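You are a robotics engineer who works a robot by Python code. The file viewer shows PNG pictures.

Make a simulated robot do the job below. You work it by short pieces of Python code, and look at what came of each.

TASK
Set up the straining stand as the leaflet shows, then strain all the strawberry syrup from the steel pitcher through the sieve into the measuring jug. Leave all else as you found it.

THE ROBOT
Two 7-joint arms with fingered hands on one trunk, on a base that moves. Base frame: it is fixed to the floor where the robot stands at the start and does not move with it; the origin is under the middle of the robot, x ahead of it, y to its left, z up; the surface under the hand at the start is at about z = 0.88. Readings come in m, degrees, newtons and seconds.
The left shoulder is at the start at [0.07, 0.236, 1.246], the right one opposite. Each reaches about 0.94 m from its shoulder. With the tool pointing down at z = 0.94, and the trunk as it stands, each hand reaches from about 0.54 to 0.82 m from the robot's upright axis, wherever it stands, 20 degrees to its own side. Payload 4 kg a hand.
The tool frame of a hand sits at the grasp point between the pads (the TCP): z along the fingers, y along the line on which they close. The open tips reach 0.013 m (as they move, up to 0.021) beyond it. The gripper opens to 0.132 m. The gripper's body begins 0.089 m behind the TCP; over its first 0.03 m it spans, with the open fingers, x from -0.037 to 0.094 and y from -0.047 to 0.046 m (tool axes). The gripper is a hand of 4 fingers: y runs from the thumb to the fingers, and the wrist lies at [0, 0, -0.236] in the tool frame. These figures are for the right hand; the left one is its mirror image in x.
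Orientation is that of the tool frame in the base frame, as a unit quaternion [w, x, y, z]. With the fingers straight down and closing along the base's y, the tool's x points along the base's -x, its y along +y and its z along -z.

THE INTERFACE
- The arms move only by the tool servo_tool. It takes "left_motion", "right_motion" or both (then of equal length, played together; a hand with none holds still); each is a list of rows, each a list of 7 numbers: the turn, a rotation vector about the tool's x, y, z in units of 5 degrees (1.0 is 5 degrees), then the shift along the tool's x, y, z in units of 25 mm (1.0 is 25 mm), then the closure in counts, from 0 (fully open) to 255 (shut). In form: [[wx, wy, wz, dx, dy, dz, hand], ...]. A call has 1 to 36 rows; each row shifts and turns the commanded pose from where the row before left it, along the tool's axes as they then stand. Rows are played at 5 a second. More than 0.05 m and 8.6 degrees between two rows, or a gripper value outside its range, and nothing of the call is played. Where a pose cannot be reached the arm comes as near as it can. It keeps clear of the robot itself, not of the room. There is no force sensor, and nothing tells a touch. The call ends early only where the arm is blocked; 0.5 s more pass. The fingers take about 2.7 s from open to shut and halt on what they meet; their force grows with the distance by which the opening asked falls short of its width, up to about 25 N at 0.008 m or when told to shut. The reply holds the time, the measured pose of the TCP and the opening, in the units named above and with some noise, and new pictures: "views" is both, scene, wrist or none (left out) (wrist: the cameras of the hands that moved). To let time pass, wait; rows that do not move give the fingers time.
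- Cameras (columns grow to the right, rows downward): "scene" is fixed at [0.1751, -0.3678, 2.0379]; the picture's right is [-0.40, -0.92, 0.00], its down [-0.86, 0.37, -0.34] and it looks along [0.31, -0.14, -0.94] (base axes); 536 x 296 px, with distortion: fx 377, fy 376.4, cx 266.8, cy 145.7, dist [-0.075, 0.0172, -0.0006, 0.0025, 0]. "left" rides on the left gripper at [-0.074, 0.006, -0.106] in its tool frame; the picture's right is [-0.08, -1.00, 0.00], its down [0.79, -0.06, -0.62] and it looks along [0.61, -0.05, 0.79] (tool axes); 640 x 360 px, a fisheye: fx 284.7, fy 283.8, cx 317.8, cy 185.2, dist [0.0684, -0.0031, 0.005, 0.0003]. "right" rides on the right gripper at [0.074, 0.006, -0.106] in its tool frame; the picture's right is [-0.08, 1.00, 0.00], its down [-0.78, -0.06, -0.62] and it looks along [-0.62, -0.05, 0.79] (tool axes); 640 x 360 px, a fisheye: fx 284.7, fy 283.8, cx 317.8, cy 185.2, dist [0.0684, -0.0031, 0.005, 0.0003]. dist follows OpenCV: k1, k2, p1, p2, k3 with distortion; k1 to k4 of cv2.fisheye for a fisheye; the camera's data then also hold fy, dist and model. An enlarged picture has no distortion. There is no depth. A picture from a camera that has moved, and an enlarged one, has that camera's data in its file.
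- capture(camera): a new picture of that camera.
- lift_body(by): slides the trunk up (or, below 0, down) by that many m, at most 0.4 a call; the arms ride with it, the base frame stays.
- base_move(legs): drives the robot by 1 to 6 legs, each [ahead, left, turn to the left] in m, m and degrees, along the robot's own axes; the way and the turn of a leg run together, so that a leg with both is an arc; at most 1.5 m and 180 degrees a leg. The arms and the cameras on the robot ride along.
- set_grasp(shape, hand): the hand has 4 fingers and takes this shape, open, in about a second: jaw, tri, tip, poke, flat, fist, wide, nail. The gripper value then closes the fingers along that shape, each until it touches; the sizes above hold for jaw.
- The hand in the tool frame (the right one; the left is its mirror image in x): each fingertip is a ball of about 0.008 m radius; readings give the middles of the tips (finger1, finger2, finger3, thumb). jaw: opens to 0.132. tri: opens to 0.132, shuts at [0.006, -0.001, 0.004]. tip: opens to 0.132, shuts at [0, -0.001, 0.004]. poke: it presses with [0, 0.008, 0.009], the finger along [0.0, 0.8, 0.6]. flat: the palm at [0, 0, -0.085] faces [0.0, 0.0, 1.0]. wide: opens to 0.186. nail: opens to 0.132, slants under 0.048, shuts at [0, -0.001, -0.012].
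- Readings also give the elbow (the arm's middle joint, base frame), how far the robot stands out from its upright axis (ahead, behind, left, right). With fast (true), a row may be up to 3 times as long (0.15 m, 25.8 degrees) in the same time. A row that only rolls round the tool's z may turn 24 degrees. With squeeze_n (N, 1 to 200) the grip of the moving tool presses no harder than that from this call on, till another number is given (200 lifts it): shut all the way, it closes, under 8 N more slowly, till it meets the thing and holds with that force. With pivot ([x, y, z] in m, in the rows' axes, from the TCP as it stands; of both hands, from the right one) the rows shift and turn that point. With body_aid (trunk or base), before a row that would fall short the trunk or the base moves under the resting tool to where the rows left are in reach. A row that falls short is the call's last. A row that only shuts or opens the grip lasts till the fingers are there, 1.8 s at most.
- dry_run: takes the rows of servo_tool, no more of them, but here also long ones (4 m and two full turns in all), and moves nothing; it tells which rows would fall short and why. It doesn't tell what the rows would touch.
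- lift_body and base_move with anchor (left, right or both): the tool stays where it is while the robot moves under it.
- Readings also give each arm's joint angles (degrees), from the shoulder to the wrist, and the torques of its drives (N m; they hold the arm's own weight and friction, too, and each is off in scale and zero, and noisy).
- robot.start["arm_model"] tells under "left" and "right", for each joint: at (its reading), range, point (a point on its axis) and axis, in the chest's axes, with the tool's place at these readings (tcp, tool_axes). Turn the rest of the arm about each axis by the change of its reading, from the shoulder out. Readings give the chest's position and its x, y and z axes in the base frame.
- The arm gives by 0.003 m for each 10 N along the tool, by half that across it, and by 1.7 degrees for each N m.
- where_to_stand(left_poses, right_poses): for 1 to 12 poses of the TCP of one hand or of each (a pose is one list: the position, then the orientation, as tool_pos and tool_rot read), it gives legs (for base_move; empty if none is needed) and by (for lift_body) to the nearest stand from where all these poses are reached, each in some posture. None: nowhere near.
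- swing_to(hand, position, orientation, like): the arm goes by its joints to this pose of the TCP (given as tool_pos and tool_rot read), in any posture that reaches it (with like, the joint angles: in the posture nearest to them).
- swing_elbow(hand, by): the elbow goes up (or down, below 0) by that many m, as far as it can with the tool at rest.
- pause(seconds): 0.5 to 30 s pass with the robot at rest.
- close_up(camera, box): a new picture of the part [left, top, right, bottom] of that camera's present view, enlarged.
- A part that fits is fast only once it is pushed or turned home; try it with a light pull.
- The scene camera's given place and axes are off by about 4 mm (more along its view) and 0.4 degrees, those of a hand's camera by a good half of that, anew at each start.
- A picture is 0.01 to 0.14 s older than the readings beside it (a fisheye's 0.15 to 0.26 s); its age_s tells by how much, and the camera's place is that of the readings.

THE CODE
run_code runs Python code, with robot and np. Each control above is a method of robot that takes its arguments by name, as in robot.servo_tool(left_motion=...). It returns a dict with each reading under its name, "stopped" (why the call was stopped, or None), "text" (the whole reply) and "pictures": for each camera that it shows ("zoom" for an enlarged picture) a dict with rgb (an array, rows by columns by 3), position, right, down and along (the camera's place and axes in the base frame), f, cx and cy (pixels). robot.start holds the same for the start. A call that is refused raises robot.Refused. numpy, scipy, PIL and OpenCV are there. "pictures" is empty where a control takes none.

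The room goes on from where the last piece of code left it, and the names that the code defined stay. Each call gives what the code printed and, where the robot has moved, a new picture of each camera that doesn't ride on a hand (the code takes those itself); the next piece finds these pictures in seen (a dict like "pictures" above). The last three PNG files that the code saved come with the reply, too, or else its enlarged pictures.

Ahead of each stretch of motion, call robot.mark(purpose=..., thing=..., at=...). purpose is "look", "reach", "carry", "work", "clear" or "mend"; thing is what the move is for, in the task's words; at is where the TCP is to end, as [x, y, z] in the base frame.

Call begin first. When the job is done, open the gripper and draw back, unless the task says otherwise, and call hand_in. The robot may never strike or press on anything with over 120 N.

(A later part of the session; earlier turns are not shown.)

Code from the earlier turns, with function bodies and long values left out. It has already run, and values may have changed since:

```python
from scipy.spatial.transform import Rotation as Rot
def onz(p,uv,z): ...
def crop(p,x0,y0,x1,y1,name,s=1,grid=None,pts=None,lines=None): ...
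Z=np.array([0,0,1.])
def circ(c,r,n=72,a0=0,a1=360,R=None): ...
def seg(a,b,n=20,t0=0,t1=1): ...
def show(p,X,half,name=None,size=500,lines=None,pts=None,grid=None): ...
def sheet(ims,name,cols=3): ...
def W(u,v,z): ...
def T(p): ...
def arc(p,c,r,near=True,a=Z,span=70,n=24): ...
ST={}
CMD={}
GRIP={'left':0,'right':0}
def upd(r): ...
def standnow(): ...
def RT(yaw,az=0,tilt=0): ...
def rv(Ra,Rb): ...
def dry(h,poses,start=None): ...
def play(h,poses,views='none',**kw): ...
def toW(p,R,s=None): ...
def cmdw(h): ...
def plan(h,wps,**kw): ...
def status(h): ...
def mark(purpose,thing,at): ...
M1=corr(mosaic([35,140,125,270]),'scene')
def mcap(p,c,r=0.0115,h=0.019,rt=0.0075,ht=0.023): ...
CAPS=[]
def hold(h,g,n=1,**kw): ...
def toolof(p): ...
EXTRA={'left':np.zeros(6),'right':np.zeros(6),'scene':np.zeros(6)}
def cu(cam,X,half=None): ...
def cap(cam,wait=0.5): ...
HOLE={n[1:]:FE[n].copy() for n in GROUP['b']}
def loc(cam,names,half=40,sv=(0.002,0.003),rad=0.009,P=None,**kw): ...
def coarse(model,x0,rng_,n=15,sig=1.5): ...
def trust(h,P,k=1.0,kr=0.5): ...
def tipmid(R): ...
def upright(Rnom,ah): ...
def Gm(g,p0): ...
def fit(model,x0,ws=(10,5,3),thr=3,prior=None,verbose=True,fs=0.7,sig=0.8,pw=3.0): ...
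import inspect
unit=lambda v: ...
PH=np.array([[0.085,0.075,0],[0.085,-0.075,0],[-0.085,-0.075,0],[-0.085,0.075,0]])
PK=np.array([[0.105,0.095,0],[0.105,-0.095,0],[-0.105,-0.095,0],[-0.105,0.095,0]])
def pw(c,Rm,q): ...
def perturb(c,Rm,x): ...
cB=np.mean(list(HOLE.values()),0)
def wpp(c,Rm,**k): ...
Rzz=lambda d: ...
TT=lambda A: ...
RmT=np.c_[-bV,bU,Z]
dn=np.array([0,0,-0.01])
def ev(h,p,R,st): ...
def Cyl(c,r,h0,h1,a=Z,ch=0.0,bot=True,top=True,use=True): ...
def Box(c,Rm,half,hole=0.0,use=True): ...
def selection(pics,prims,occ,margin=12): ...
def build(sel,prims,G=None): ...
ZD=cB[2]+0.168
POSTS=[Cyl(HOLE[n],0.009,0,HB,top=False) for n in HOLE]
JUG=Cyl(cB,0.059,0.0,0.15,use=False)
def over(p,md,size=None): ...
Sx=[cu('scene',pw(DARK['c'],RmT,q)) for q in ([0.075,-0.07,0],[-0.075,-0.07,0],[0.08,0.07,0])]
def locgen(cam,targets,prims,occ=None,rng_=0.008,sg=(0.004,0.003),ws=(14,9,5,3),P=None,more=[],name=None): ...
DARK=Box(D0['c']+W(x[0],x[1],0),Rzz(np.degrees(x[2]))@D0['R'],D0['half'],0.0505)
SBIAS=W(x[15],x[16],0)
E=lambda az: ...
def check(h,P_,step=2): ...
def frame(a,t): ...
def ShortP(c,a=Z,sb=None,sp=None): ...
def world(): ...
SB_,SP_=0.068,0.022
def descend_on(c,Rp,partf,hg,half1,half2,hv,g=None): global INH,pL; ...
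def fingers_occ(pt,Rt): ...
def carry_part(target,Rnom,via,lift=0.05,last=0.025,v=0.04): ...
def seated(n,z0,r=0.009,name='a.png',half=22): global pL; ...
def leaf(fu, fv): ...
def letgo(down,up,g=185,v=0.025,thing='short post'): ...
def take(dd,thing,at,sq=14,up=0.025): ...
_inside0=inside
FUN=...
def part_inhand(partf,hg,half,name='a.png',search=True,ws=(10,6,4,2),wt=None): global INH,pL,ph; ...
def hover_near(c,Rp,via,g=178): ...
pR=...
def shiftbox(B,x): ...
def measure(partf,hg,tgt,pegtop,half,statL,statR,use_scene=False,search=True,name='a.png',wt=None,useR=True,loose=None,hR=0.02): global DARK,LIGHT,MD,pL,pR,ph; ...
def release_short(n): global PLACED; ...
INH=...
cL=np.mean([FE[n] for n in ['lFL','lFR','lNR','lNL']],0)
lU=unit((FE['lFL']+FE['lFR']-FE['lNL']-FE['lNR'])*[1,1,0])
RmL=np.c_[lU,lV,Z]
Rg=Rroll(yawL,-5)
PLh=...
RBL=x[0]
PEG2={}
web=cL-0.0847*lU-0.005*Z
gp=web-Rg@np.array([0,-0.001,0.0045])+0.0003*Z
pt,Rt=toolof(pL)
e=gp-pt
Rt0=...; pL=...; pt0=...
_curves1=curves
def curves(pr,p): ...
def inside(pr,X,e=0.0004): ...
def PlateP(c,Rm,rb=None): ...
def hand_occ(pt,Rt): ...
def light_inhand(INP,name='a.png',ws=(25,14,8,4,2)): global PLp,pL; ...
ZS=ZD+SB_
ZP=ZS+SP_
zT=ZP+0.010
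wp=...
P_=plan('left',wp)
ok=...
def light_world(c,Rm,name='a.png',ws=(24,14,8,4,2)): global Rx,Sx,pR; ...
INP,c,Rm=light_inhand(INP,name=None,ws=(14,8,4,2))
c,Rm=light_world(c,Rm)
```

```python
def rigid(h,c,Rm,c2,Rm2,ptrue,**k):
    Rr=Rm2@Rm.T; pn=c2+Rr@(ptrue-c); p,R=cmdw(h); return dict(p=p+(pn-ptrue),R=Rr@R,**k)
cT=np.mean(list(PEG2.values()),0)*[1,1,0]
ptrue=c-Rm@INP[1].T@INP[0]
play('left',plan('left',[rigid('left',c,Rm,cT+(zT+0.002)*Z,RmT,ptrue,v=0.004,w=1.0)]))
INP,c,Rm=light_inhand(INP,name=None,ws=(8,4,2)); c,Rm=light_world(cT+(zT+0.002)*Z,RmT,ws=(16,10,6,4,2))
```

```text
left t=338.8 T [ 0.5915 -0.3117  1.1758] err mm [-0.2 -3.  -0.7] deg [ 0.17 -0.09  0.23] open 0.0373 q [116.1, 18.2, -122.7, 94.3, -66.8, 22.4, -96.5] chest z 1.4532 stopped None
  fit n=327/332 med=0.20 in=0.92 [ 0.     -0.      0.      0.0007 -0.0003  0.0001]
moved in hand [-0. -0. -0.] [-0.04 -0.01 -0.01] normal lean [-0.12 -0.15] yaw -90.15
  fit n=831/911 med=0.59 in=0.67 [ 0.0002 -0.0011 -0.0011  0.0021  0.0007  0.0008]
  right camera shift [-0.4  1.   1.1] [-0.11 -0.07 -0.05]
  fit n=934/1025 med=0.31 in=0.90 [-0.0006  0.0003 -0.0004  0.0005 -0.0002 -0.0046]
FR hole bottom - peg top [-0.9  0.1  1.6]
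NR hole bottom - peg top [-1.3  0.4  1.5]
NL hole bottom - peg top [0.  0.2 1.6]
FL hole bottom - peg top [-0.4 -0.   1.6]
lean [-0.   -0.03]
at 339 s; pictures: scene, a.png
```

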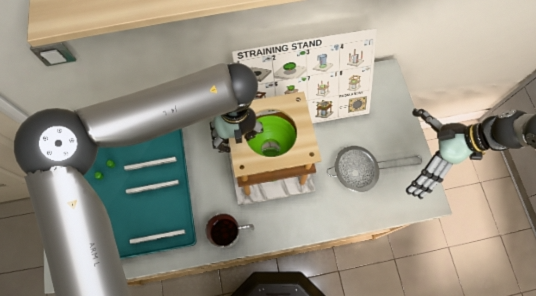

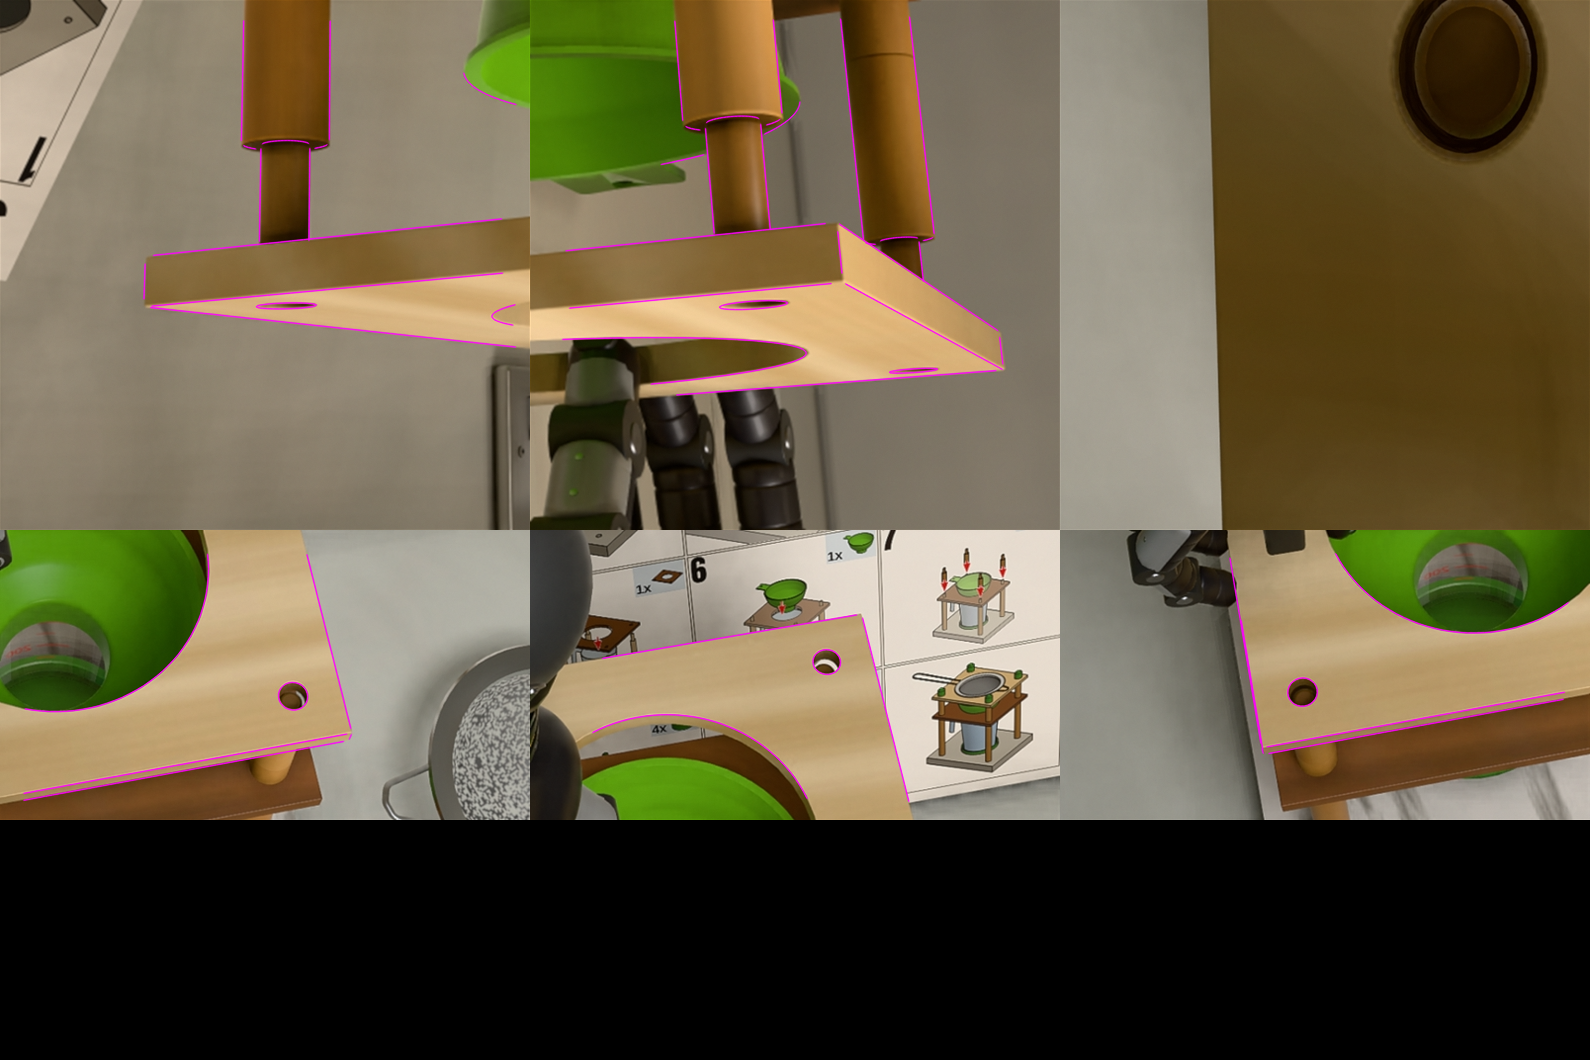

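```python
ptrue=c-Rm@INP[1].T@INP[0]; tq=np.array(ST['left_joint torques'])
w1=rigid('left',c,Rm,cT+(zT+0.0005)*Z,RmT,ptrue,v=0.002,w=1.0,b=0.0005)
play('left',plan('left',[w1,dict(d=-0.0075*Z,v=0.003)]))
INP,c,Rm=light_inhand(INP,name=None,ws=(8,4,2)); c,Rm=light_world(cT+(zT-0.007)*Z,RmT,ws=(16,10,6,4,2))
zz=[T(pw(c,Rm,PH[k]+dn)-PEG2[n])[2] for k,n in enumerate(('FR','NR','NL','FL'))]
if max(zz)<-0.004:
    play('left',plan('left',[dict(d=-(SP_+np.mean(zz)+0.0015)*Z,v=0.005)])); print((np.array(ST['left_joint torques'])-tq).round(1))
    INP,c,Rm=light_inhand(INP,name=None,ws=(8,4,2)); c,Rm=light_world(cT+(ZS+0.01)*Z,RmT,ws=(16,10,6,4,2))
```

```text
left t=340.1 T [ 0.5922 -0.3132  1.1685] err mm [ 0.3 -4.3  0.6] deg [ 0.2  -0.09 -0.04] open 0.0367 q [115.1, 18.0, -123.0, 94.1, -66.3, 21.6, -96.5] chest z 1.4532 stopped None
  fit n=325/333 med=0.25 in=0.91 [-0.     -0.     -0.      0.0001  0.0006  0.0001]
moved in hand [ 0. -0.  0.] [-0.    0.03 -0.  ] normal lean [ 0.04 -0.26] yaw -90.01
  fit n=813/900 med=0.65 in=0.67 [ 0.0003 -0.0007 -0.0011  0.002   0.0008  0.0009]
  right camera shift [-0.5  0.6  1.1] [-0.1  -0.07 -0.05]
  fit n=970/1021 med=0.58 in=0.72 [-0.0001 -0.0005 -0.0006  0.009   0.0023 -0.0011]
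FR hole bottom - peg top [-0.  -0.2 -8.6]
NR hole bottom - peg top [-0.4 -0.5 -8. ]
NL hole bottom - peg top [ 0.3 -0.7 -6.6]
FL hole bottom - peg top [-0.1 -0.4 -7.2]
lean [ 0.24 -0.47]
left t=341.6 T [ 0.5922 -0.3143  1.1528] err mm [ 0.2 -5.5  0.7] deg [-0.12 -0.35 -0.15] open 0.0367 q [113.6, 18.1, -123.4, 93.9, -65.2, 20.1, -96.3] chest z 1.4532 stopped None
[-1.5 -0.3 -0.7  0.1  0.1  0.   0.1]
  fit n=293/334 med=0.19 in=0.90 [-0.0002 -0.0006  0.     -0.0001  0.0022  0.004 ]
moved in hand [ 0.1 -0.7 -0. ] [ 0.03  0.13 -0.22] normal lean [0.06 0.16] yaw -89.75
  fit n=706/735 med=0.56 in=0.65 [ 0.0001 -0.0008 -0.0006  0.0019  0.0015  0.0007]
  right camera shift [-0.2  0.7  0.6] [-0.09 -0.11 -0.04]
  fit n=857/940 med=0.31 in=0.88 [ 0.     -0.0008  0.0004 -0.0014  0.0006 -0.0007]
FR hole bottom - peg top [  0.3  -0.5 -21.5]
NR hole bottom - peg top [ -0.1  -0.8 -21.5]
NL hole bottom - peg top [  0.5  -1.  -21.7]
FL hole bottom - peg top [  0.1  -0.7 -21.8]
lean [0.02 0.09]
at 342 s; pictures: scene, a.png
```

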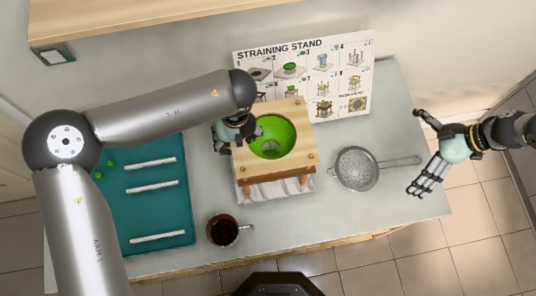

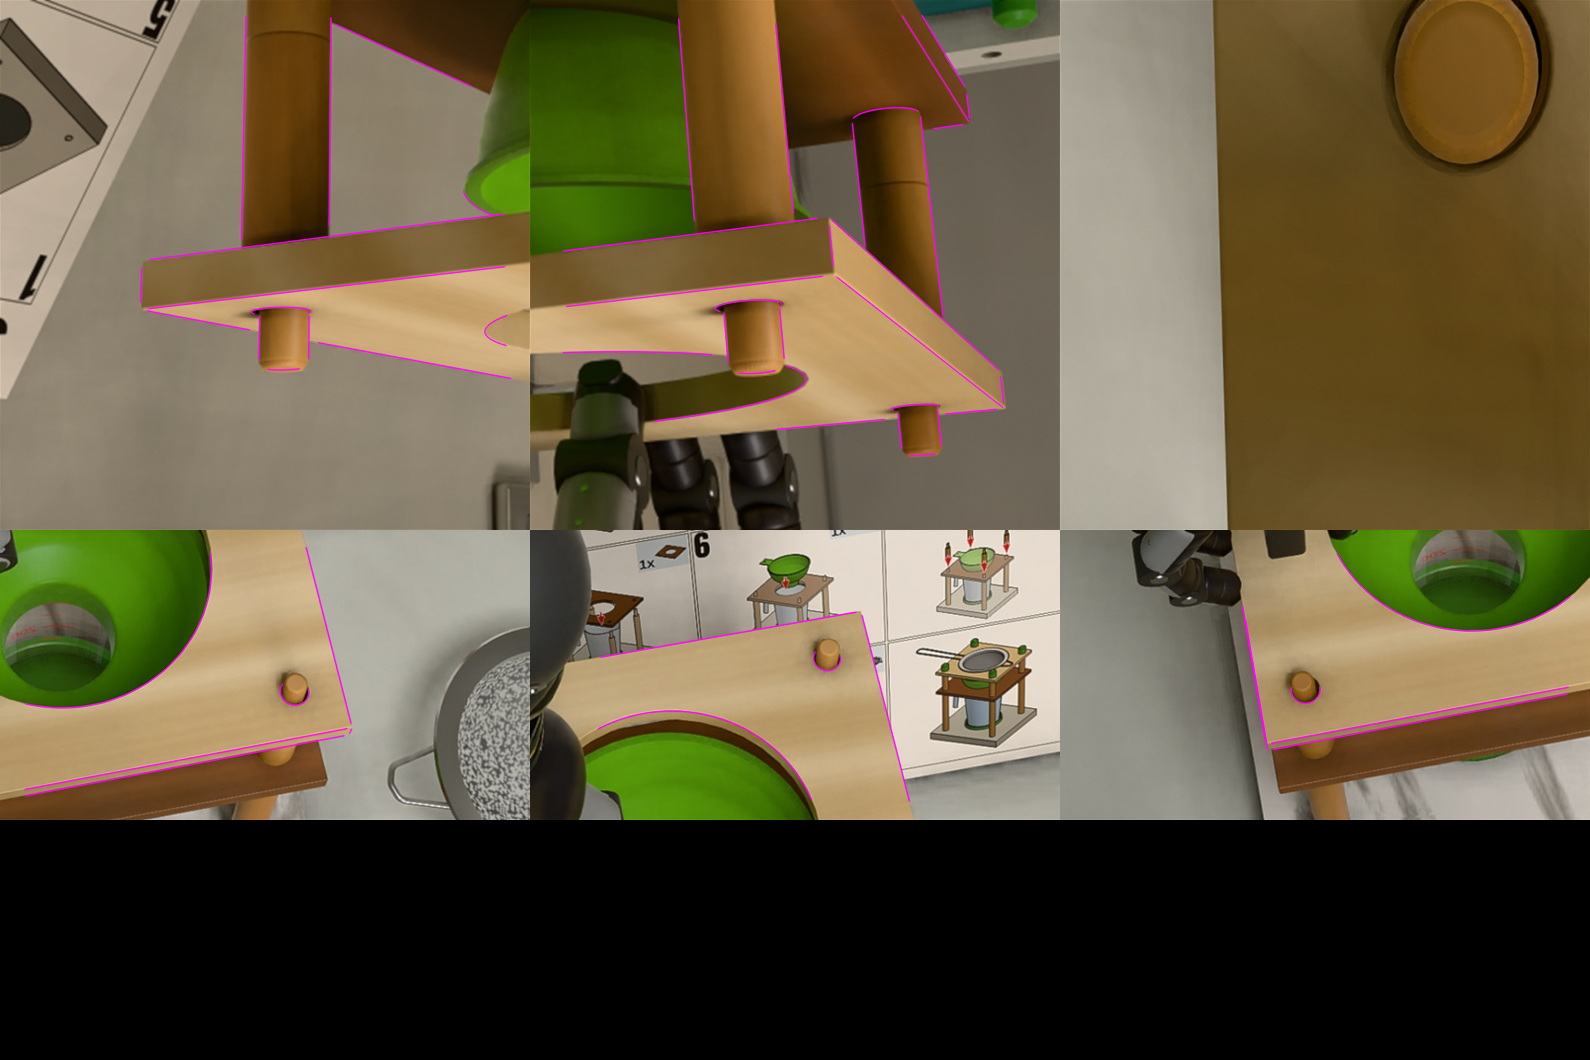

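```python
ZL=ZS+0.010; cLt,RmLt=c.copy(),Rm.copy()
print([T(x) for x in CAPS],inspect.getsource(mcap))
g_=[seg(W(u,0.08,0.8845),W(u,0.27,0.8845)) for u in (0.5,0.55,0.6,0.65,0.7)]+[seg(W(0.48,v,0.8845),W(0.74,v,0.8845)) for v in (0.1,0.15,0.2,0.25)]
show(M1,W(0.62,0.17,0.89),260,name='a.png',size=1100,grid=50,lines=[circ(x,0.011) for x in CAPS]+g_)
```

```text
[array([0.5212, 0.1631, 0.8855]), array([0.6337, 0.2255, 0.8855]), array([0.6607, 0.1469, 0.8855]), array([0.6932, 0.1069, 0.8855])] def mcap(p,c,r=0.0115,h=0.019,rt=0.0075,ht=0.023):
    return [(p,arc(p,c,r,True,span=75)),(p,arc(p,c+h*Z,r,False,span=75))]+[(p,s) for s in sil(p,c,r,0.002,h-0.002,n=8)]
at 342 s; pictures: a.png
```

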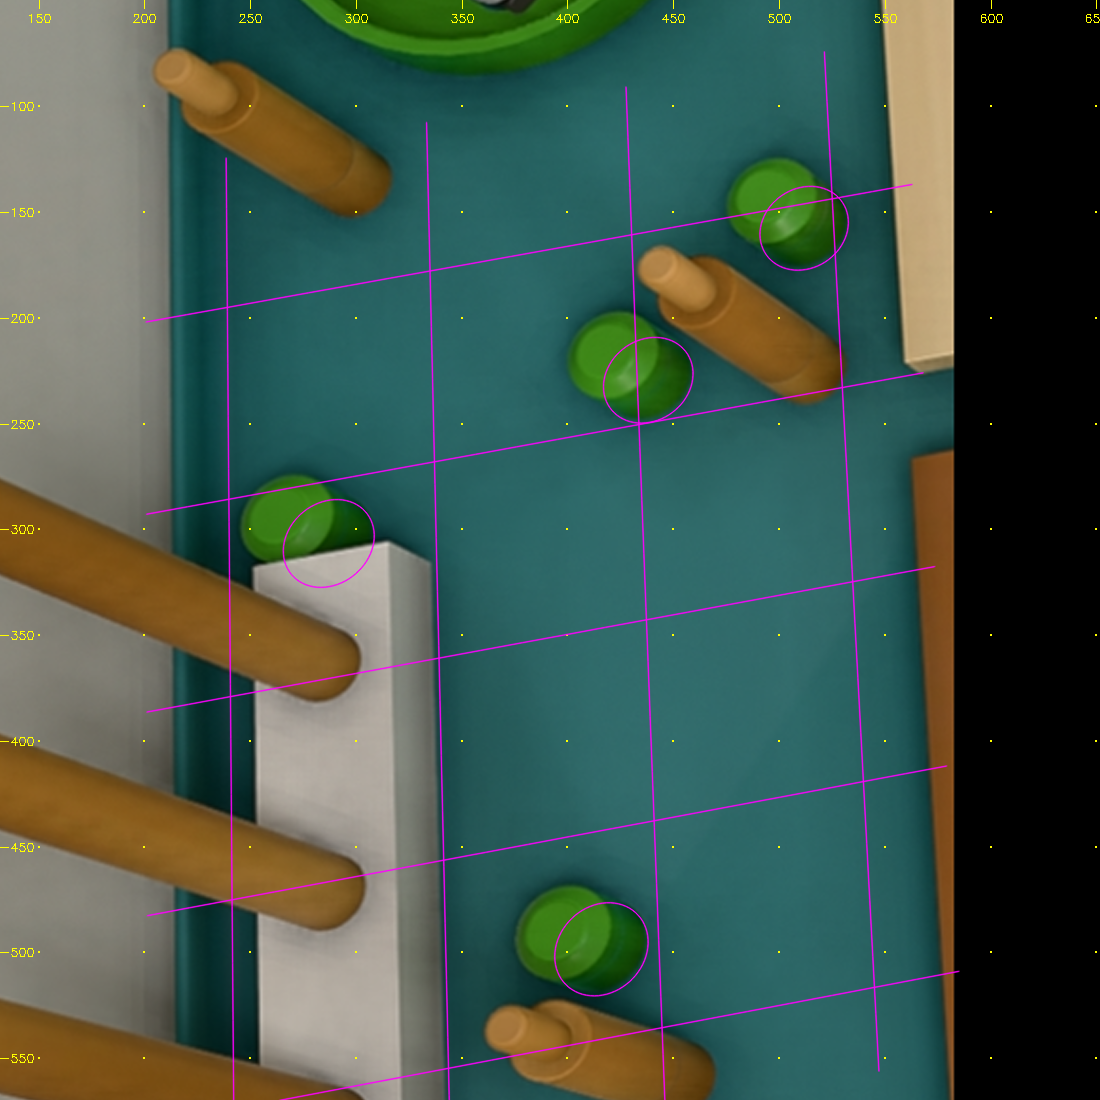

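```python
print('rack end',T(onz(M1,[252,318],0.9065)),T(onz(M1,[315,306],0.9065)),'rim',T(onz(M1,[212,300],0.898)),T(onz(M1,[219,300],0.898)))
st=standnow()
for i in range(4):
    p=CAPS[i]+0.019*Z; print(i,[(y,tl,ev('left',p,RT(y,y+180,tl),st)) for y in (180,200) for tl in (0,8,12,16)])
for n in HOLE:
    print(n,[(y,tl,ev('left',HOLE[n]+0.30*Z,RT(y,y+180,tl),st)) for y in (150,175) for tl in (8,12,16)])
```

```text
rack end [0.624  0.2331 0.9065] [0.6242 0.2014 0.9065] rim [0.6403 0.2574 0.898 ] [0.6396 0.2538 0.898 ]
0 [(180, 0, '33/306/  17'), (180, 8, '41/333/  15'), (180, 12, '16/347/  20'), (180, 16, ' 0/363/  21'), (200, 0, '34/306/  38'), (200, 8, '41/326/  38'), (200, 12, '43/338/  38'), (200, 16, '17/350/  41')]
1 [(180, 0, '15/255/  14'), (180, 8, '32/285/   9'), (180, 12, '37/304/   8'), (180, 16, '43/323/   8'), (200, 0, '15/255/  33'), (200, 8, '33/281/  29'), (200, 12, '40/298/  29'), (200, 16, '44/316/  27')]
2 [(180, 0, '22/222/  17'), (180, 8, '37/253/  14'), (180, 12, '40/271/  14'), (180, 16, '45/288/  14'), (200, 0, '22/222/  36'), (200, 8, '35/248/  35'), (200, 12, '39/261/  36'), (200, 16, '42/276/  36')]
3 [(180, 0, '13/208/  23'), (180, 8, '32/224/  18'), (180, 12, '38/241/  17'), (180, 16, '43/258/  17'), (200, 0, '14/207/  44'), (200, 8, '32/219/  39'), (200, 12, '37/232/  39'), (200, 16, '40/246/  39')]
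FL [(150, 8, '21/ 23/  45'), (150, 12, '24/ 34/  47'), (150, 16, '25/ 47/  48'), (175, 8, '20/ 26/  71'), (175, 12, '21/ 39/  74'), (175, 16, '21/ 53/  75')]
FR [(150, 8, '14/ 23/  44'), (150, 12, '19/ 34/  48'), (150, 16, '22/ 47/  53'), (175, 8, '11/ 25/  66'), (175, 12, '14/ 39/  72'), (175, 16, '16/ 53/  77')]
NR [(150, 8, '22/150/  75'), (150, 12, '23/164/  77'), (150, 16, '25/179/  80'), (175, 8, '19/154/  99'), (175, 12, '19/170/ 102'), (175, 16, '18/187/ 105')]
NL [(150, 8, '24/151/  69'), (150, 12, '22/165/  71'), (150, 16, '19/179/  71'), (175, 8, '22/154/  96'), (175, 12, '22/171/  99'), (175, 16, '20/187/ 102')]
at 342 s; pictures: none, as the robot has not moved
```

```python
p,R=CMD['left']; mark('clear','light plate',cmdw('left')[0]+W(0.0,0.06,0.05)); p1=p+0.0005*Z
play('left',[(p1,R,255),(p1,R,172),(p1,R,150)]+plan('left',[dict(d=0.032*Z,v=0.02,b=0.012),dict(d=W(0.0,0.09,0.012),R=RT(35,0,0),v=0.035,g=120)],start=(p1,R),g0=150))
r=upd(robot.set_grasp(shape='tip',hand='left')); GRIP['left']=0; status('left'); print(ST['left_fingertips'])
pL=cap('left'); pR=cap('right',0); pq=cu('right',cmdw('left')[0]+0.05*Z,60); sheet([crop(pL,0,0,640,360,None,1.5),crop(pq,0,0,640,640,None,0.85)],'a.png',2)
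```

```text
left t=345.0 T [ 0.5913 -0.2238  1.1963] err mm [-0.7 -4.9 -0.3] deg [ 0.2  -0.16  0.23] open 0.0686 q [117.7, 34.7, -120.0, 102.3, -72.1, 18.9, -70.0] chest z 1.4532 stopped None
left t=345.9 T [ 0.5913 -0.2238  1.1965] err mm [-0.7 -4.9 -0.1] deg [ 0.2  -0.16  0.01] open 0.1321 q [117.7, 34.6, -120.0, 102.2, -72.2, 18.9, -70.0] chest z 1.453 stopped None
[[-0.0229, 0.0976, -0.0085], [0.0008, 0.0726, 0.0057], [0.0234, 0.0985, -0.009], [0.0006, -0.0741, 0.0054]]
at 346 s; pictures: scene, a.png
```

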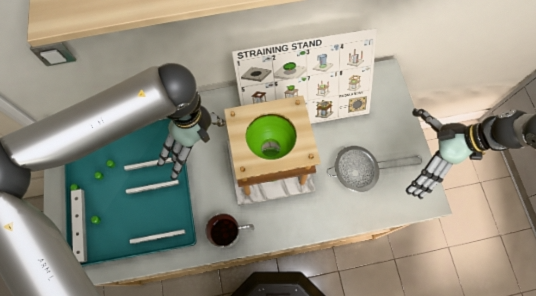

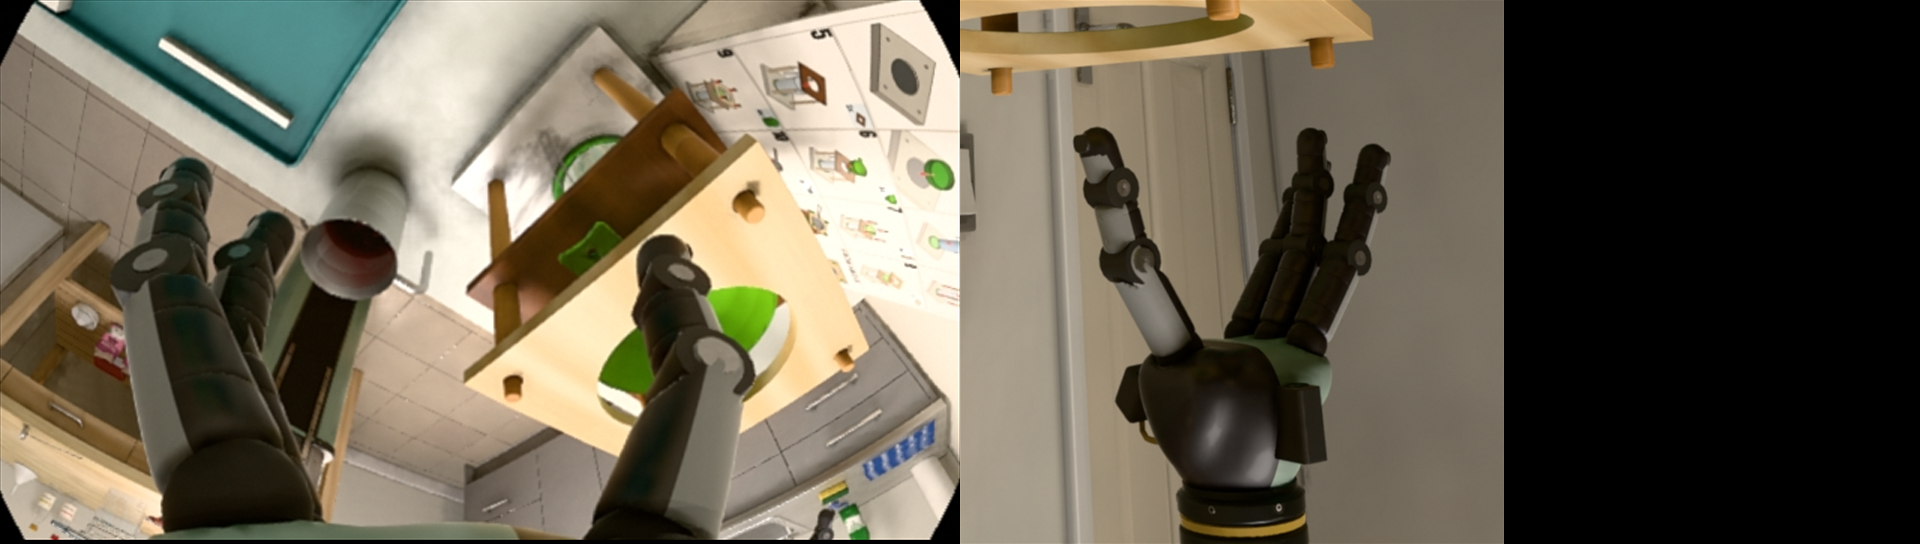

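```python
CR,CHt,CCH,CG=0.011,0.025,0.004,0.015
def CapP(c,a=Z,r=None,h=None,ch=None): return [dict(Cyl(c,r or CR,0,h or CHt,a,ch=ch or CCH),n=18)]
def hover_cap(c,Rp,via,g=190,hg=None):
    gp=c+(hg or CG)*Z-tipmid(Rp)
    return plan('left',via+[dict(p=gp+W(-0.008,-0.02,0.065),R=Rp,g=g,b=0.025),dict(p=gp+0.028*Z,v=0.02)]),gp
for i in range(4): CAPS[i][2]=0.8847
Rp=RT(200,20,12)
P_,gp=hover_cap(CAPS[3],Rp,[dict(p=W(0.62,-0.08,1.11),R=RT(115,330,6),g=110,b=0.08,w=12)])
for i in range(1): print(len(P_),max(np.degrees(np.linalg.norm(rv(a_[1],b_[1]))) for a_,b_ in zip(P_[:-1],P_[1:])))
P_,gp=hover_cap(CAPS[3],Rp,[dict(p=W(0.62,-0.08,1.11),R=RT(115,330,6),g=110,b=0.08,w=8)])
check('left',P_); r=dry('left',P_); print(len(P_))
mark('reach','cap',gp)
if 'every row' in r['text']:
    play('left',P_); EXTRA['left']=np.zeros(6); print(ST['left_fingertips'])
    pL=cap('left'); pL['extra']=np.zeros(6); crop(pL,0,0,640,360,'b.png',1.6,lines=[circ(x,0.011) for x in CAPS])
    c0=CAPS[3]; pp=cu('left',c0+0.012*Z,40); sel=selection([pp],CapP(c0),CapP(c0))
    m_=lambda x:[m+('g',) for m in build(sel,CapP(c0+x[:3],Z,x[3],x[4]))]
    x=coarse(lambda x:m_(np.r_[x,0,CR,CHt]),[0,0],0.006,25,sig=2.0); x=fit(m_,np.r_[x,0,CR,CHt],(16,10,5,3),thr=1.2,prior=lambda x:[x[2]/0.001]); sheet([over(pp,m_(x))],'a.png')
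```

```text
22 11.696805021769926
[(18, 64), (18, 60), (16, 60), (19, 61), (19, 66), (20, 75), (19, 85), (23, 101), (25, 119), (27, 138), (30, 161), (32, 189), (35, 218), (35, 220)]
every row is in reach
26
left t=351.7 T [0.6906 0.1049 0.9334] err mm [-0.2 -3.   1.6] deg [-0.13 -0.01 -0.01] open 0.0339 q [79.8, 55.6, -118.2, 64.3, -45.2, 1.4, 44.5] chest z 1.4529 stopped None
[[-0.0228, 0.0967, -0.0058], [0.0001, 0.0245, 0.0052], [0.0225, 0.1031, -0.0121], [0.0005, -0.0256, 0.0033]]
  fit n=75/76 med=0.22 in=0.92 [ 0.0016  0.0029 -0.      0.0109  0.0244]
at 352 s; pictures: scene, b.png, a.png
```

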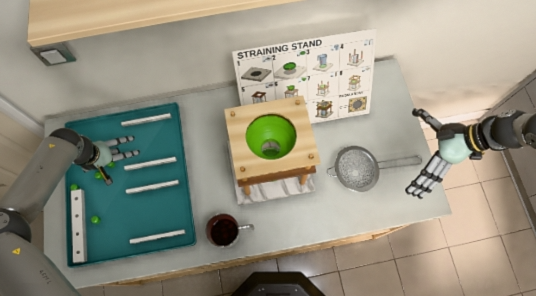

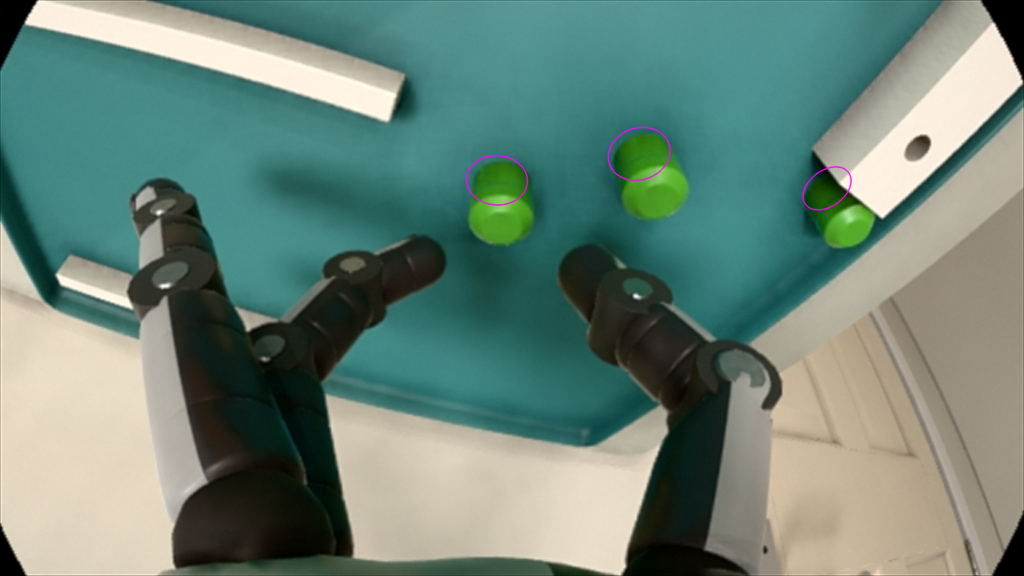

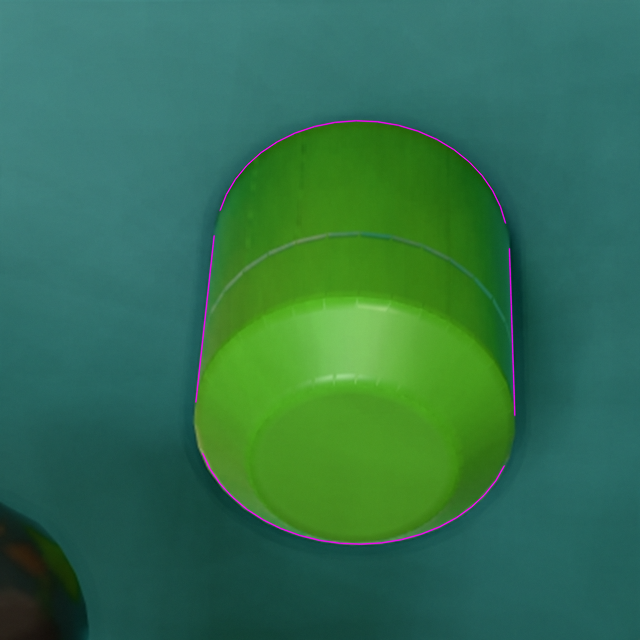

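```python
_curves2=curves
def curves(pr,p):
    if pr['t']=='arc': return [arc(p,pr['c'],pr['r'],pr['near'],pr['a'],pr['span'],20)]
    return _curves2(pr,p)
def inside(pr,X,e=0.0004): return np.zeros(X.shape[:-1],bool) if pr['t'] in ('ring','hole','arc') else _inside0(pr,X,e)
CD=[0.011,0.0204,0.0069,0.0244]
def CapP(c,a=Z,D=None):
    r,h1,rt,ht=D if D is not None else CD; a=unit(a)
    return [dict(Cyl(c,r,0,ht,a,ch=ht-h1),n=18),dict(t='arc',c=c+h1*a,a=a,r=r,near=True,span=60,use=True),dict(t='arc',c=c+ht*a,a=a,r=rt,near=True,span=70,use=True)]
cc=c0+x[:3]; sel=selection([pp],CapP(cc),CapP(cc))
m_=lambda y:build(sel,CapP(cc+y[:3],Z,[0.011,y[3],y[4],y[5]]))
y=fit(m_,np.r_[0,0,0,CD[1:]],(10,6,3),thr=0.8,prior=lambda y:[y[2]/0.001,(y[4]-0.007)/0.0002]); im0=over(pp,m_(y)); CD=[0.011,*y[3:]]
dd=descend_on(CAPS[3],Rp,CapP,CG,40,70,0.012,g=196); sheet([im0],'b.png')
```

```text
fit n=107/116 med=0.55 in=0.76 [ 0.0006  0.0001 -0.0006  0.0203  0.007   0.0236]
  fit n=104/116 med=0.50 in=0.74 [ 0.0022  0.0029 -0.0006]
seen [ 1.5  3.3 -0.6]
 trust [ 0.1  1.8 -0.4] [-0.09  0.04  0.02]
left t=353.8 T [0.6901 0.1043 0.9036] err mm [-2.2 -7.   0.4] deg [-0.13 -0.01 -0.01] open 0.0309 q [75.5, 52.7, -117.8, 59.4, -42.0, 2.7, 44.1] chest z 1.4529 stopped None
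  fit n=96/110 med=0.22 in=0.93 [0.0008 0.0005 0.0003]
off at the bottom [0.7 0.6 0.3]
at 354 s; pictures: scene, a.png, b.png
```

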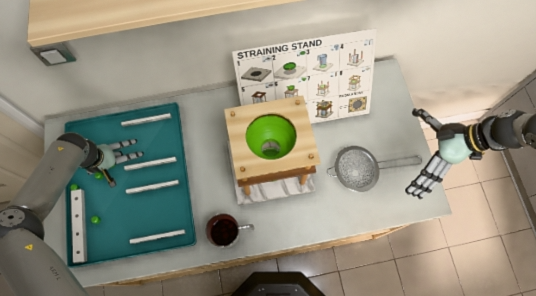

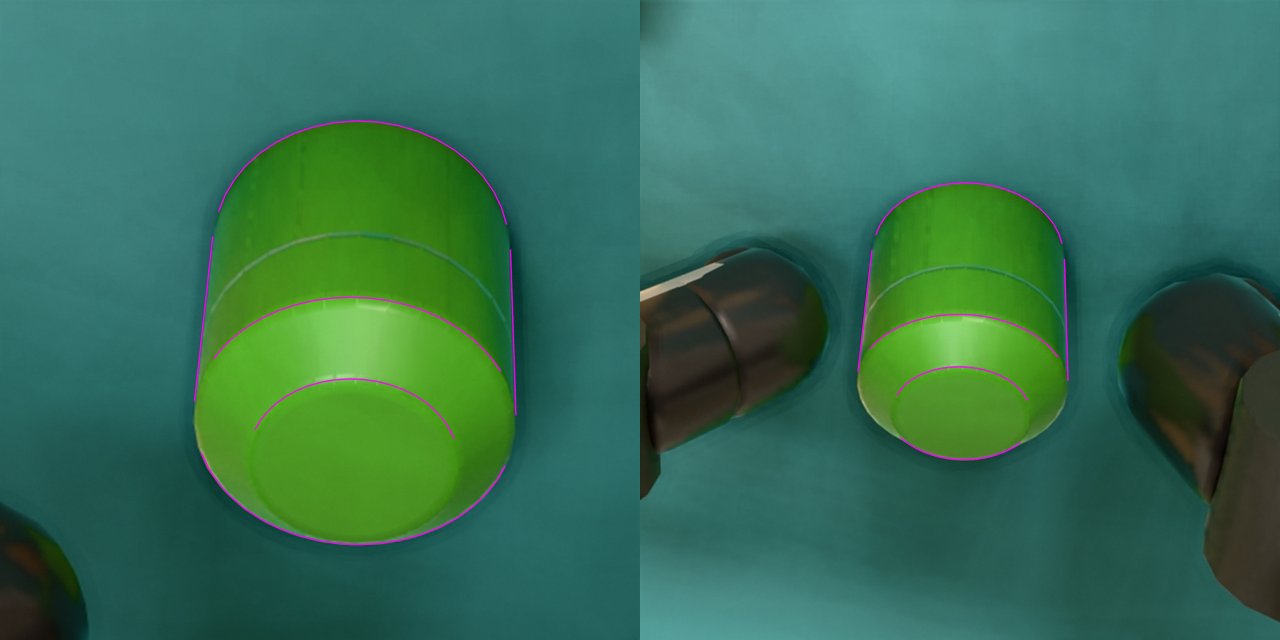

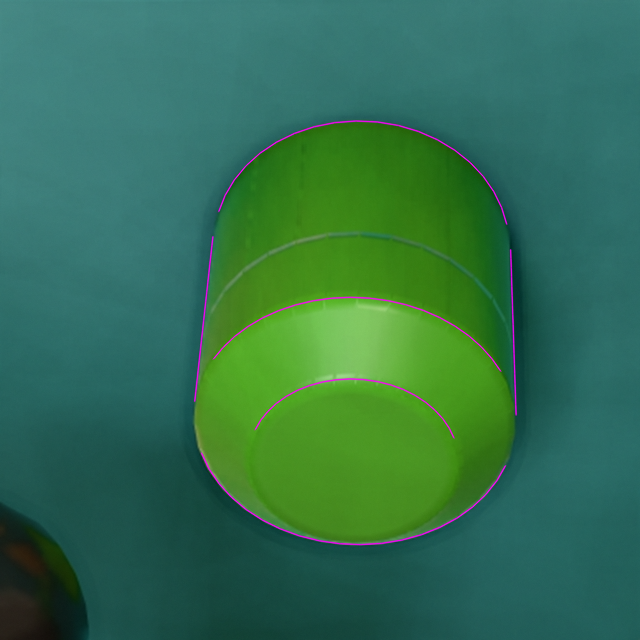

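```python
CD=[0.011,0.0203,0.007,0.0243]
def CapP(c,a=Z,D=None):
    r,h1,rt,ht=D if D is not None else CD; a=unit(a)
    return [dict(Cyl(c,r,0,ht,a,ch=ht-h1),n=18),dict(t='arc',c=c+h1*a,a=a,r=r,near=True,span=55,use=True)]
def take_cap(dd,at,sq=10,up=0.025):
    p,R=CMD['left']
    play('left',[(p+dd,R,208),(p+dd,R,255)],squeeze_n=sq); hold('left',255,2)
    mark('carry','cap',at); play('left',plan('left',[dict(d=up*Z,v=0.012)])); print(ST['left_fingertips'])
take_cap(dd,HOLE['FR']*[1,1,0]+(ZL+CG)*Z); c,a=part_inhand(CapP,CG,62,name='b.png')
CMD['left']=(CMD['left'][0]-W(0.0015,0.003,0),CMD['left'][1])
```

```text
left t=355.5 T [0.692  0.1054 0.9039] err mm [-1.  -6.6  0.4] deg [-0.13 -0.01 -0.01] open 0.0197 q [75.5, 52.6, -117.8, 59.1, -42.1, 2.9, 44.0] chest z 1.4529 stopped None
left t=356.3 T [0.692  0.1054 0.9039] err mm [-1.  -6.6  0.4] deg [-0.13 -0.01 -0.01] open 0.0193 q [75.5, 52.6, -117.8, 59.1, -42.1, 2.9, 44.0] chest z 1.4529 stopped None
left t=357.6 T [0.6917 0.1062 0.93  ] err mm [-1.2 -5.8  1.5] deg [-0.13 -0.01 -0.01] open 0.0193 q [78.8, 55.4, -117.0, 63.4, -45.3, 1.3, 43.8] chest z 1.4529 stopped None
[[-0.0233, 0.078, 0.0038], [-0.0002, 0.0151, 0.0043], [0.0227, 0.0865, 0.0008], [0.0002, -0.0199, 0.0028]]
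  fit n=51/59 med=0.33 in=0.92 [ 0.7021 -0.0376  0.9258  0.0106 -0.018 ]
  fit n=45/52 med=0.28 in=0.91 [ 0.7021 -0.0377  0.9258 -0.0017 -0.0046]
moved in hand mm [ 0.5 -2.6  0.1] deg [1.4 0.7 0.3]
at 358 s; pictures: scene, b.png
```

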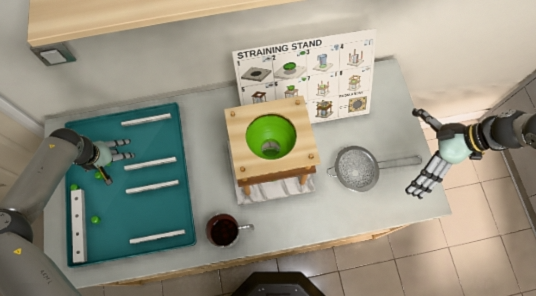

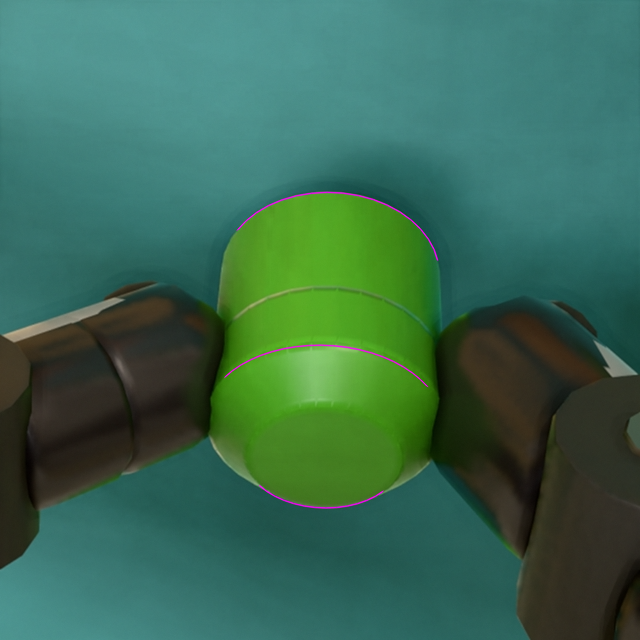

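```python
def fingers_occ(pt,Rt):
    out=[]; tips=np.array(ST['left_fingertips'])
    for k,t in enumerate(tips):
        s=1 if k<3 else -1; a=Rt@unit([0,s*0.75,-0.66]); out.append(Cyl(pt+Rt@t,0.0084,-0.0055,0.045,a,use=False))
    return out
LIGHT=Box(cLt-0.005*Z,frame(Z,RmLt[:,0]),[0.105,0.095,0.005],RBL); LIGHT['c'][2]=ZL-0.005
SHORTS=[dict(Cyl(HOLE[n]+0.168*Z,0.009,0,SB_,top=False),n=50) for n in HOLE]
TP={n:np.r_[PEG2[n][:2],ZL] for n in HOLE}; CAPSON=[]
def mkpeg(c): return dict(Cyl(c,0.005,0,0.012,ch=0.001,bot=False),n=10)
PEGS2={n:mkpeg(TP[n]) for n in HOLE}
def world(): return POSTS+[DARK,JUG]+FUN+SHORTS+[LIGHT]+list(PEGS2.values())+CAPSON
pR,picsR,Rx,gR,_=locgen('right',[(HOLE['NR']+0.19*Z,36),(HOLE['FR']+0.19*Z,36),(HOLE['FR']+0.02*Z,30)],world(),rng_=0.003,more=[(TP['FR'],30),(TP['NR'],30),(TP['FL'],24)])
Sx=[cu('scene',TP[n]) for n in HOLE]; Wd=world(); k0=len(Wd)-5
sR,sS=selection(Rx+picsR,Wd,Wd),selection(Sx,Wd[k0:],Wd); p0=pR['position'].copy(); names=list(HOLE)
def wn(x): return Wd[:k0]+[shiftbox(LIGHT,x[:3])]+[mkpeg(TP[n]+W(x[3+2*i],x[4+2*i],0)) for i,n in enumerate(names)]
mj=lambda x:build(sR,wn(x),Gm(x[11:17],p0))+build(sS,wn(x)[k0:],lambda q:q+SBIAS+W(x[17],x[18],0))
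x=fit(mj,np.zeros(19),(6,4,2),thr=1.0,prior=lambda x:np.r_[x[3:11]/0.0007,x[11:14]/0.001,x[14:17]/0.002,x[17:]/0.0004]); md=mj(x)
LIGHT=shiftbox(LIGHT,x[:3]); TP={n:TP[n]+W(x[3+2*i],x[4+2*i],0) for i,n in enumerate(names)}; PEGS2={n:mkpeg(TP[n]) for n in HOLE}; SB2=SBIAS+W(x[17],x[18],0)
print({n:(T(TP[n]-HOLE[n])*1000).round(2)[:2] for n in HOLE},T(LIGHT['c']-cB),T(SB2))
sheet([over(p,md,400) for p in Rx]+[over(picsR[0],md,400)]+[show(p,TP[n],50,size=400,lines=[m[1] for m in md if m[0] is p]) for p,n in zip(Sx,HOLE)],'a.png',4)
```

```text
fit n=814/874 med=0.58 in=0.72 [ 0.0017 -0.0014  0.0003 -0.0007  0.0008  0.0008]
  right camera shift [-1.9  1.  -0.3] [ 0.05 -0.04 -0.05]
  fit n=2114/2412 med=0.41 in=0.83 [-0.      0.0004  0.0014 -0.0005 -0.0002 -0.0001  0.0002 -0.0005  0.     -0.0001 -0.0004 -0.0002 -0.0003 -0.0006  0.0014 -0.0013  0.0002  0.
 -0.0002]
{'FL': array([-0.14, -0.43]), 'FR': array([ 0.02, -0.16]), 'NR': array([0.04, 0.19]), 'NL': array([-0.1 , -0.14])} [ 0.0004 -0.0004  0.241 ] [ 0.0002 -0.0001  0.    ]
at 358 s; pictures: a.png
```

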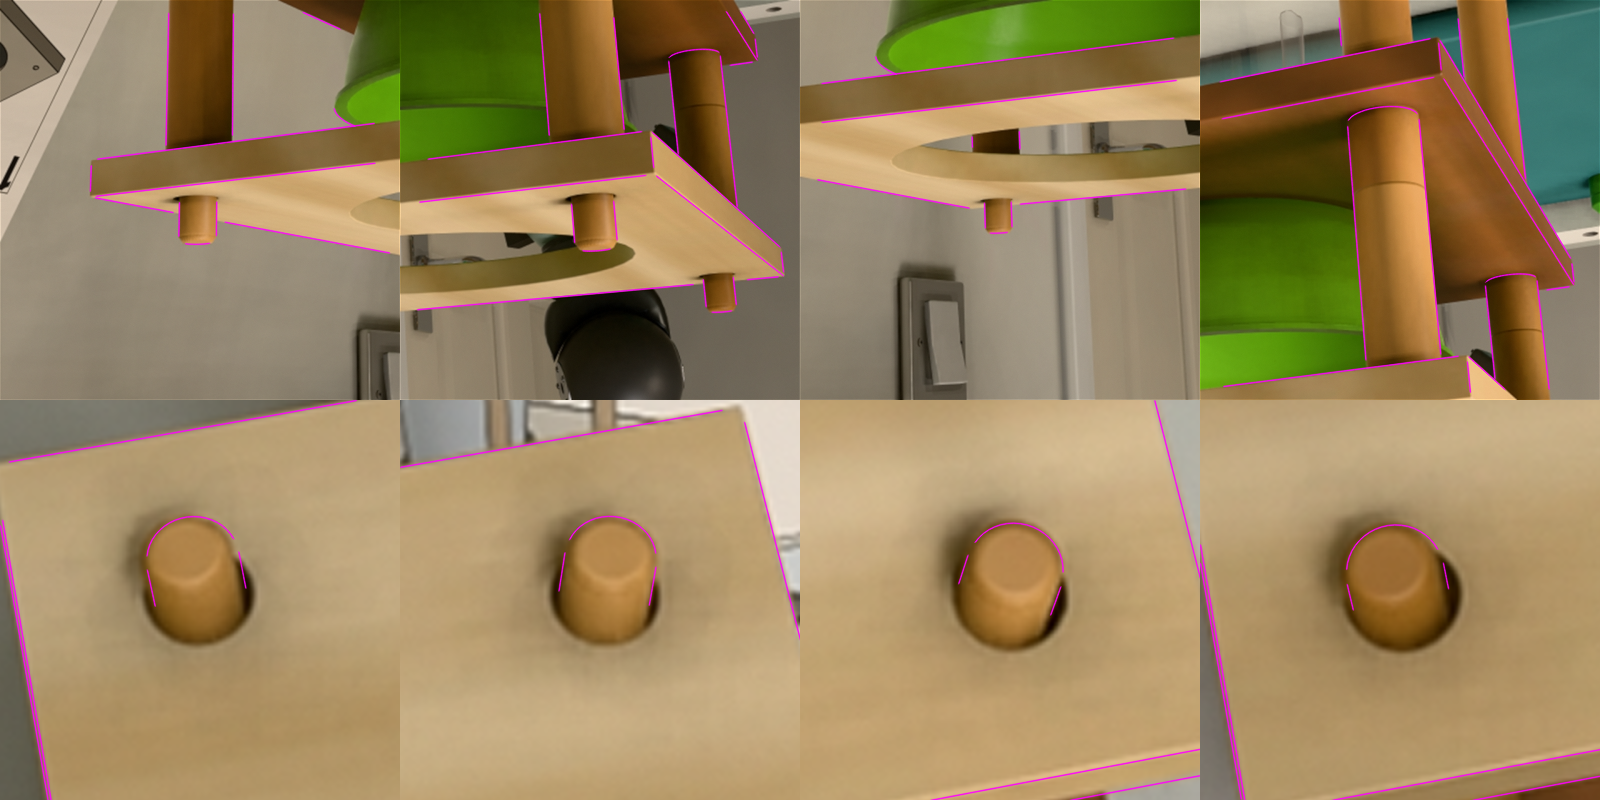

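```python
_curves3=curves
def curves(pr,p):
    out=_curves3(pr,p)
    if pr.get('hc'): out=out+[circ(pr['c']+pr['half'][2]*pr['R'][:,2],pr['hole'],140,R=pr['R'])]
    return out
LIGHT['hc']=True
def carry_cap(n,yaw,tl,via,lift=0.03,gap=0.007,v=0.04):
    target=TP[n]+(0.012+gap)*Z; Rh=upright(RT(yaw,yaw+180,tl),INH[1]); ph_=target-Rh@INH[0]; R0=cmdw('left')[1]; k=len(via)
    wp=[dict(d=lift*Z,b=0.03,v=0.03)]+[dict(p=q,R=R0@Rot.from_rotvec(rv(R0,Rh)*(i+1)/k).as_matrix(),b=0.06,v=v) for i,q in enumerate(via)]+[dict(p=ph_+0.016*Z,v=0.03,b=0.008),dict(p=ph_,v=0.012)]
    P_=plan('left',wp); check('left',P_); low=1
    for q in P_[:-2]:
        p,R=toW(q[0],q[1])
        for t in list(ST['left_fingertips'])+[INH[0]+0.008*INH[1]]:
            w=T(p+R@np.array(t))
            if -0.52<w[1]<-0.27 and 0.477<w[0]<0.707: low=min(low,w[2]-0.009-(ZL+0.012))
    print('least gap over the pegs',round(low,4)); r=dry('left',P_)
    if 'every row' in r['text'] and low>0.004: play('left',P_); print(ST['left_fingertips']); return True
tg=TP['FR']+0.012*Z
sRight=[(HOLE['NR']+0.22*Z,36),(HOLE['FR']+0.19*Z,36),(HOLE['FR']+0.02*Z,30)]
if carry_cap('FR',175,12,[W(0.65,0.02,1.09),W(0.615,-0.14,1.212),W(0.64,-0.40,1.215)]):
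    sLeft=[(tg-0.008*Z,55),(TP['FL'],45),(LIGHT['c']+0.0644*E(-20),60)]
    c,a,pt=measure(CapP,CG,tg,None,62,sLeft,sRight,loose='light',hR=0.008)
```

```text
[(35, 216), (29, 163), (24, 110), (19, 81), (16, 74), (15, 84), (18, 77), (21, 71), (22, 64), (22, 55), (16, 48), (16, 57), (16, 57)]
least gap over the pegs 0.018
every row is in reach
left t=362.5 T [ 0.6685 -0.486   1.1927] err mm [ 3.3 -5.   1.2] deg [0.25 0.18 0.19] open 0.0192 q [108.0, -5.2, -115.9, 62.4, -68.8, 15.6, 75.0] chest z 1.4557 stopped None
[[-0.0233, 0.078, 0.0038], [-0.0002, 0.0151, 0.0043], [0.0227, 0.0865, 0.0008], [0.0002, -0.0199, 0.0028]]
  fit n=53/66 med=0.20 in=0.89 [ 0.5545 -0.6108  1.1874 -0.0148 -0.0154]
  fit n=51/66 med=0.21 in=0.92 [ 0.5544 -0.6108  1.1875 -0.001  -0.0001]
moved in hand mm [-0.   0.  -0.3] deg [-1.1 -0.3 -0.3]
  fit n=224/252 med=0.61 in=0.72 [ 0.0021  0.0033 -0.0022 -0.0016 -0.0014 -0.0016]
  left camera shift [-1.4 -3.6  2.2] [0.08 0.1  0.09]
 left only: bottom - peg top [ 2.04 -2.79  9.04] lean [-0.93  0.12]
  fit n=931/980 med=0.57 in=0.67 [ 0.0018 -0.0007  0.0006 -0.0008 -0.0001  0.001 ]
  right camera shift [-1.9  0.3 -0.6] [ 0.05  0.01 -0.06]
JOINT: bottom - peg top [ 2.43 -3.67  8.56] lean [-0.4   0.28] plate shift [ 0.1  0.  -0.6]
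at 363 s; pictures: scene, a.png
```

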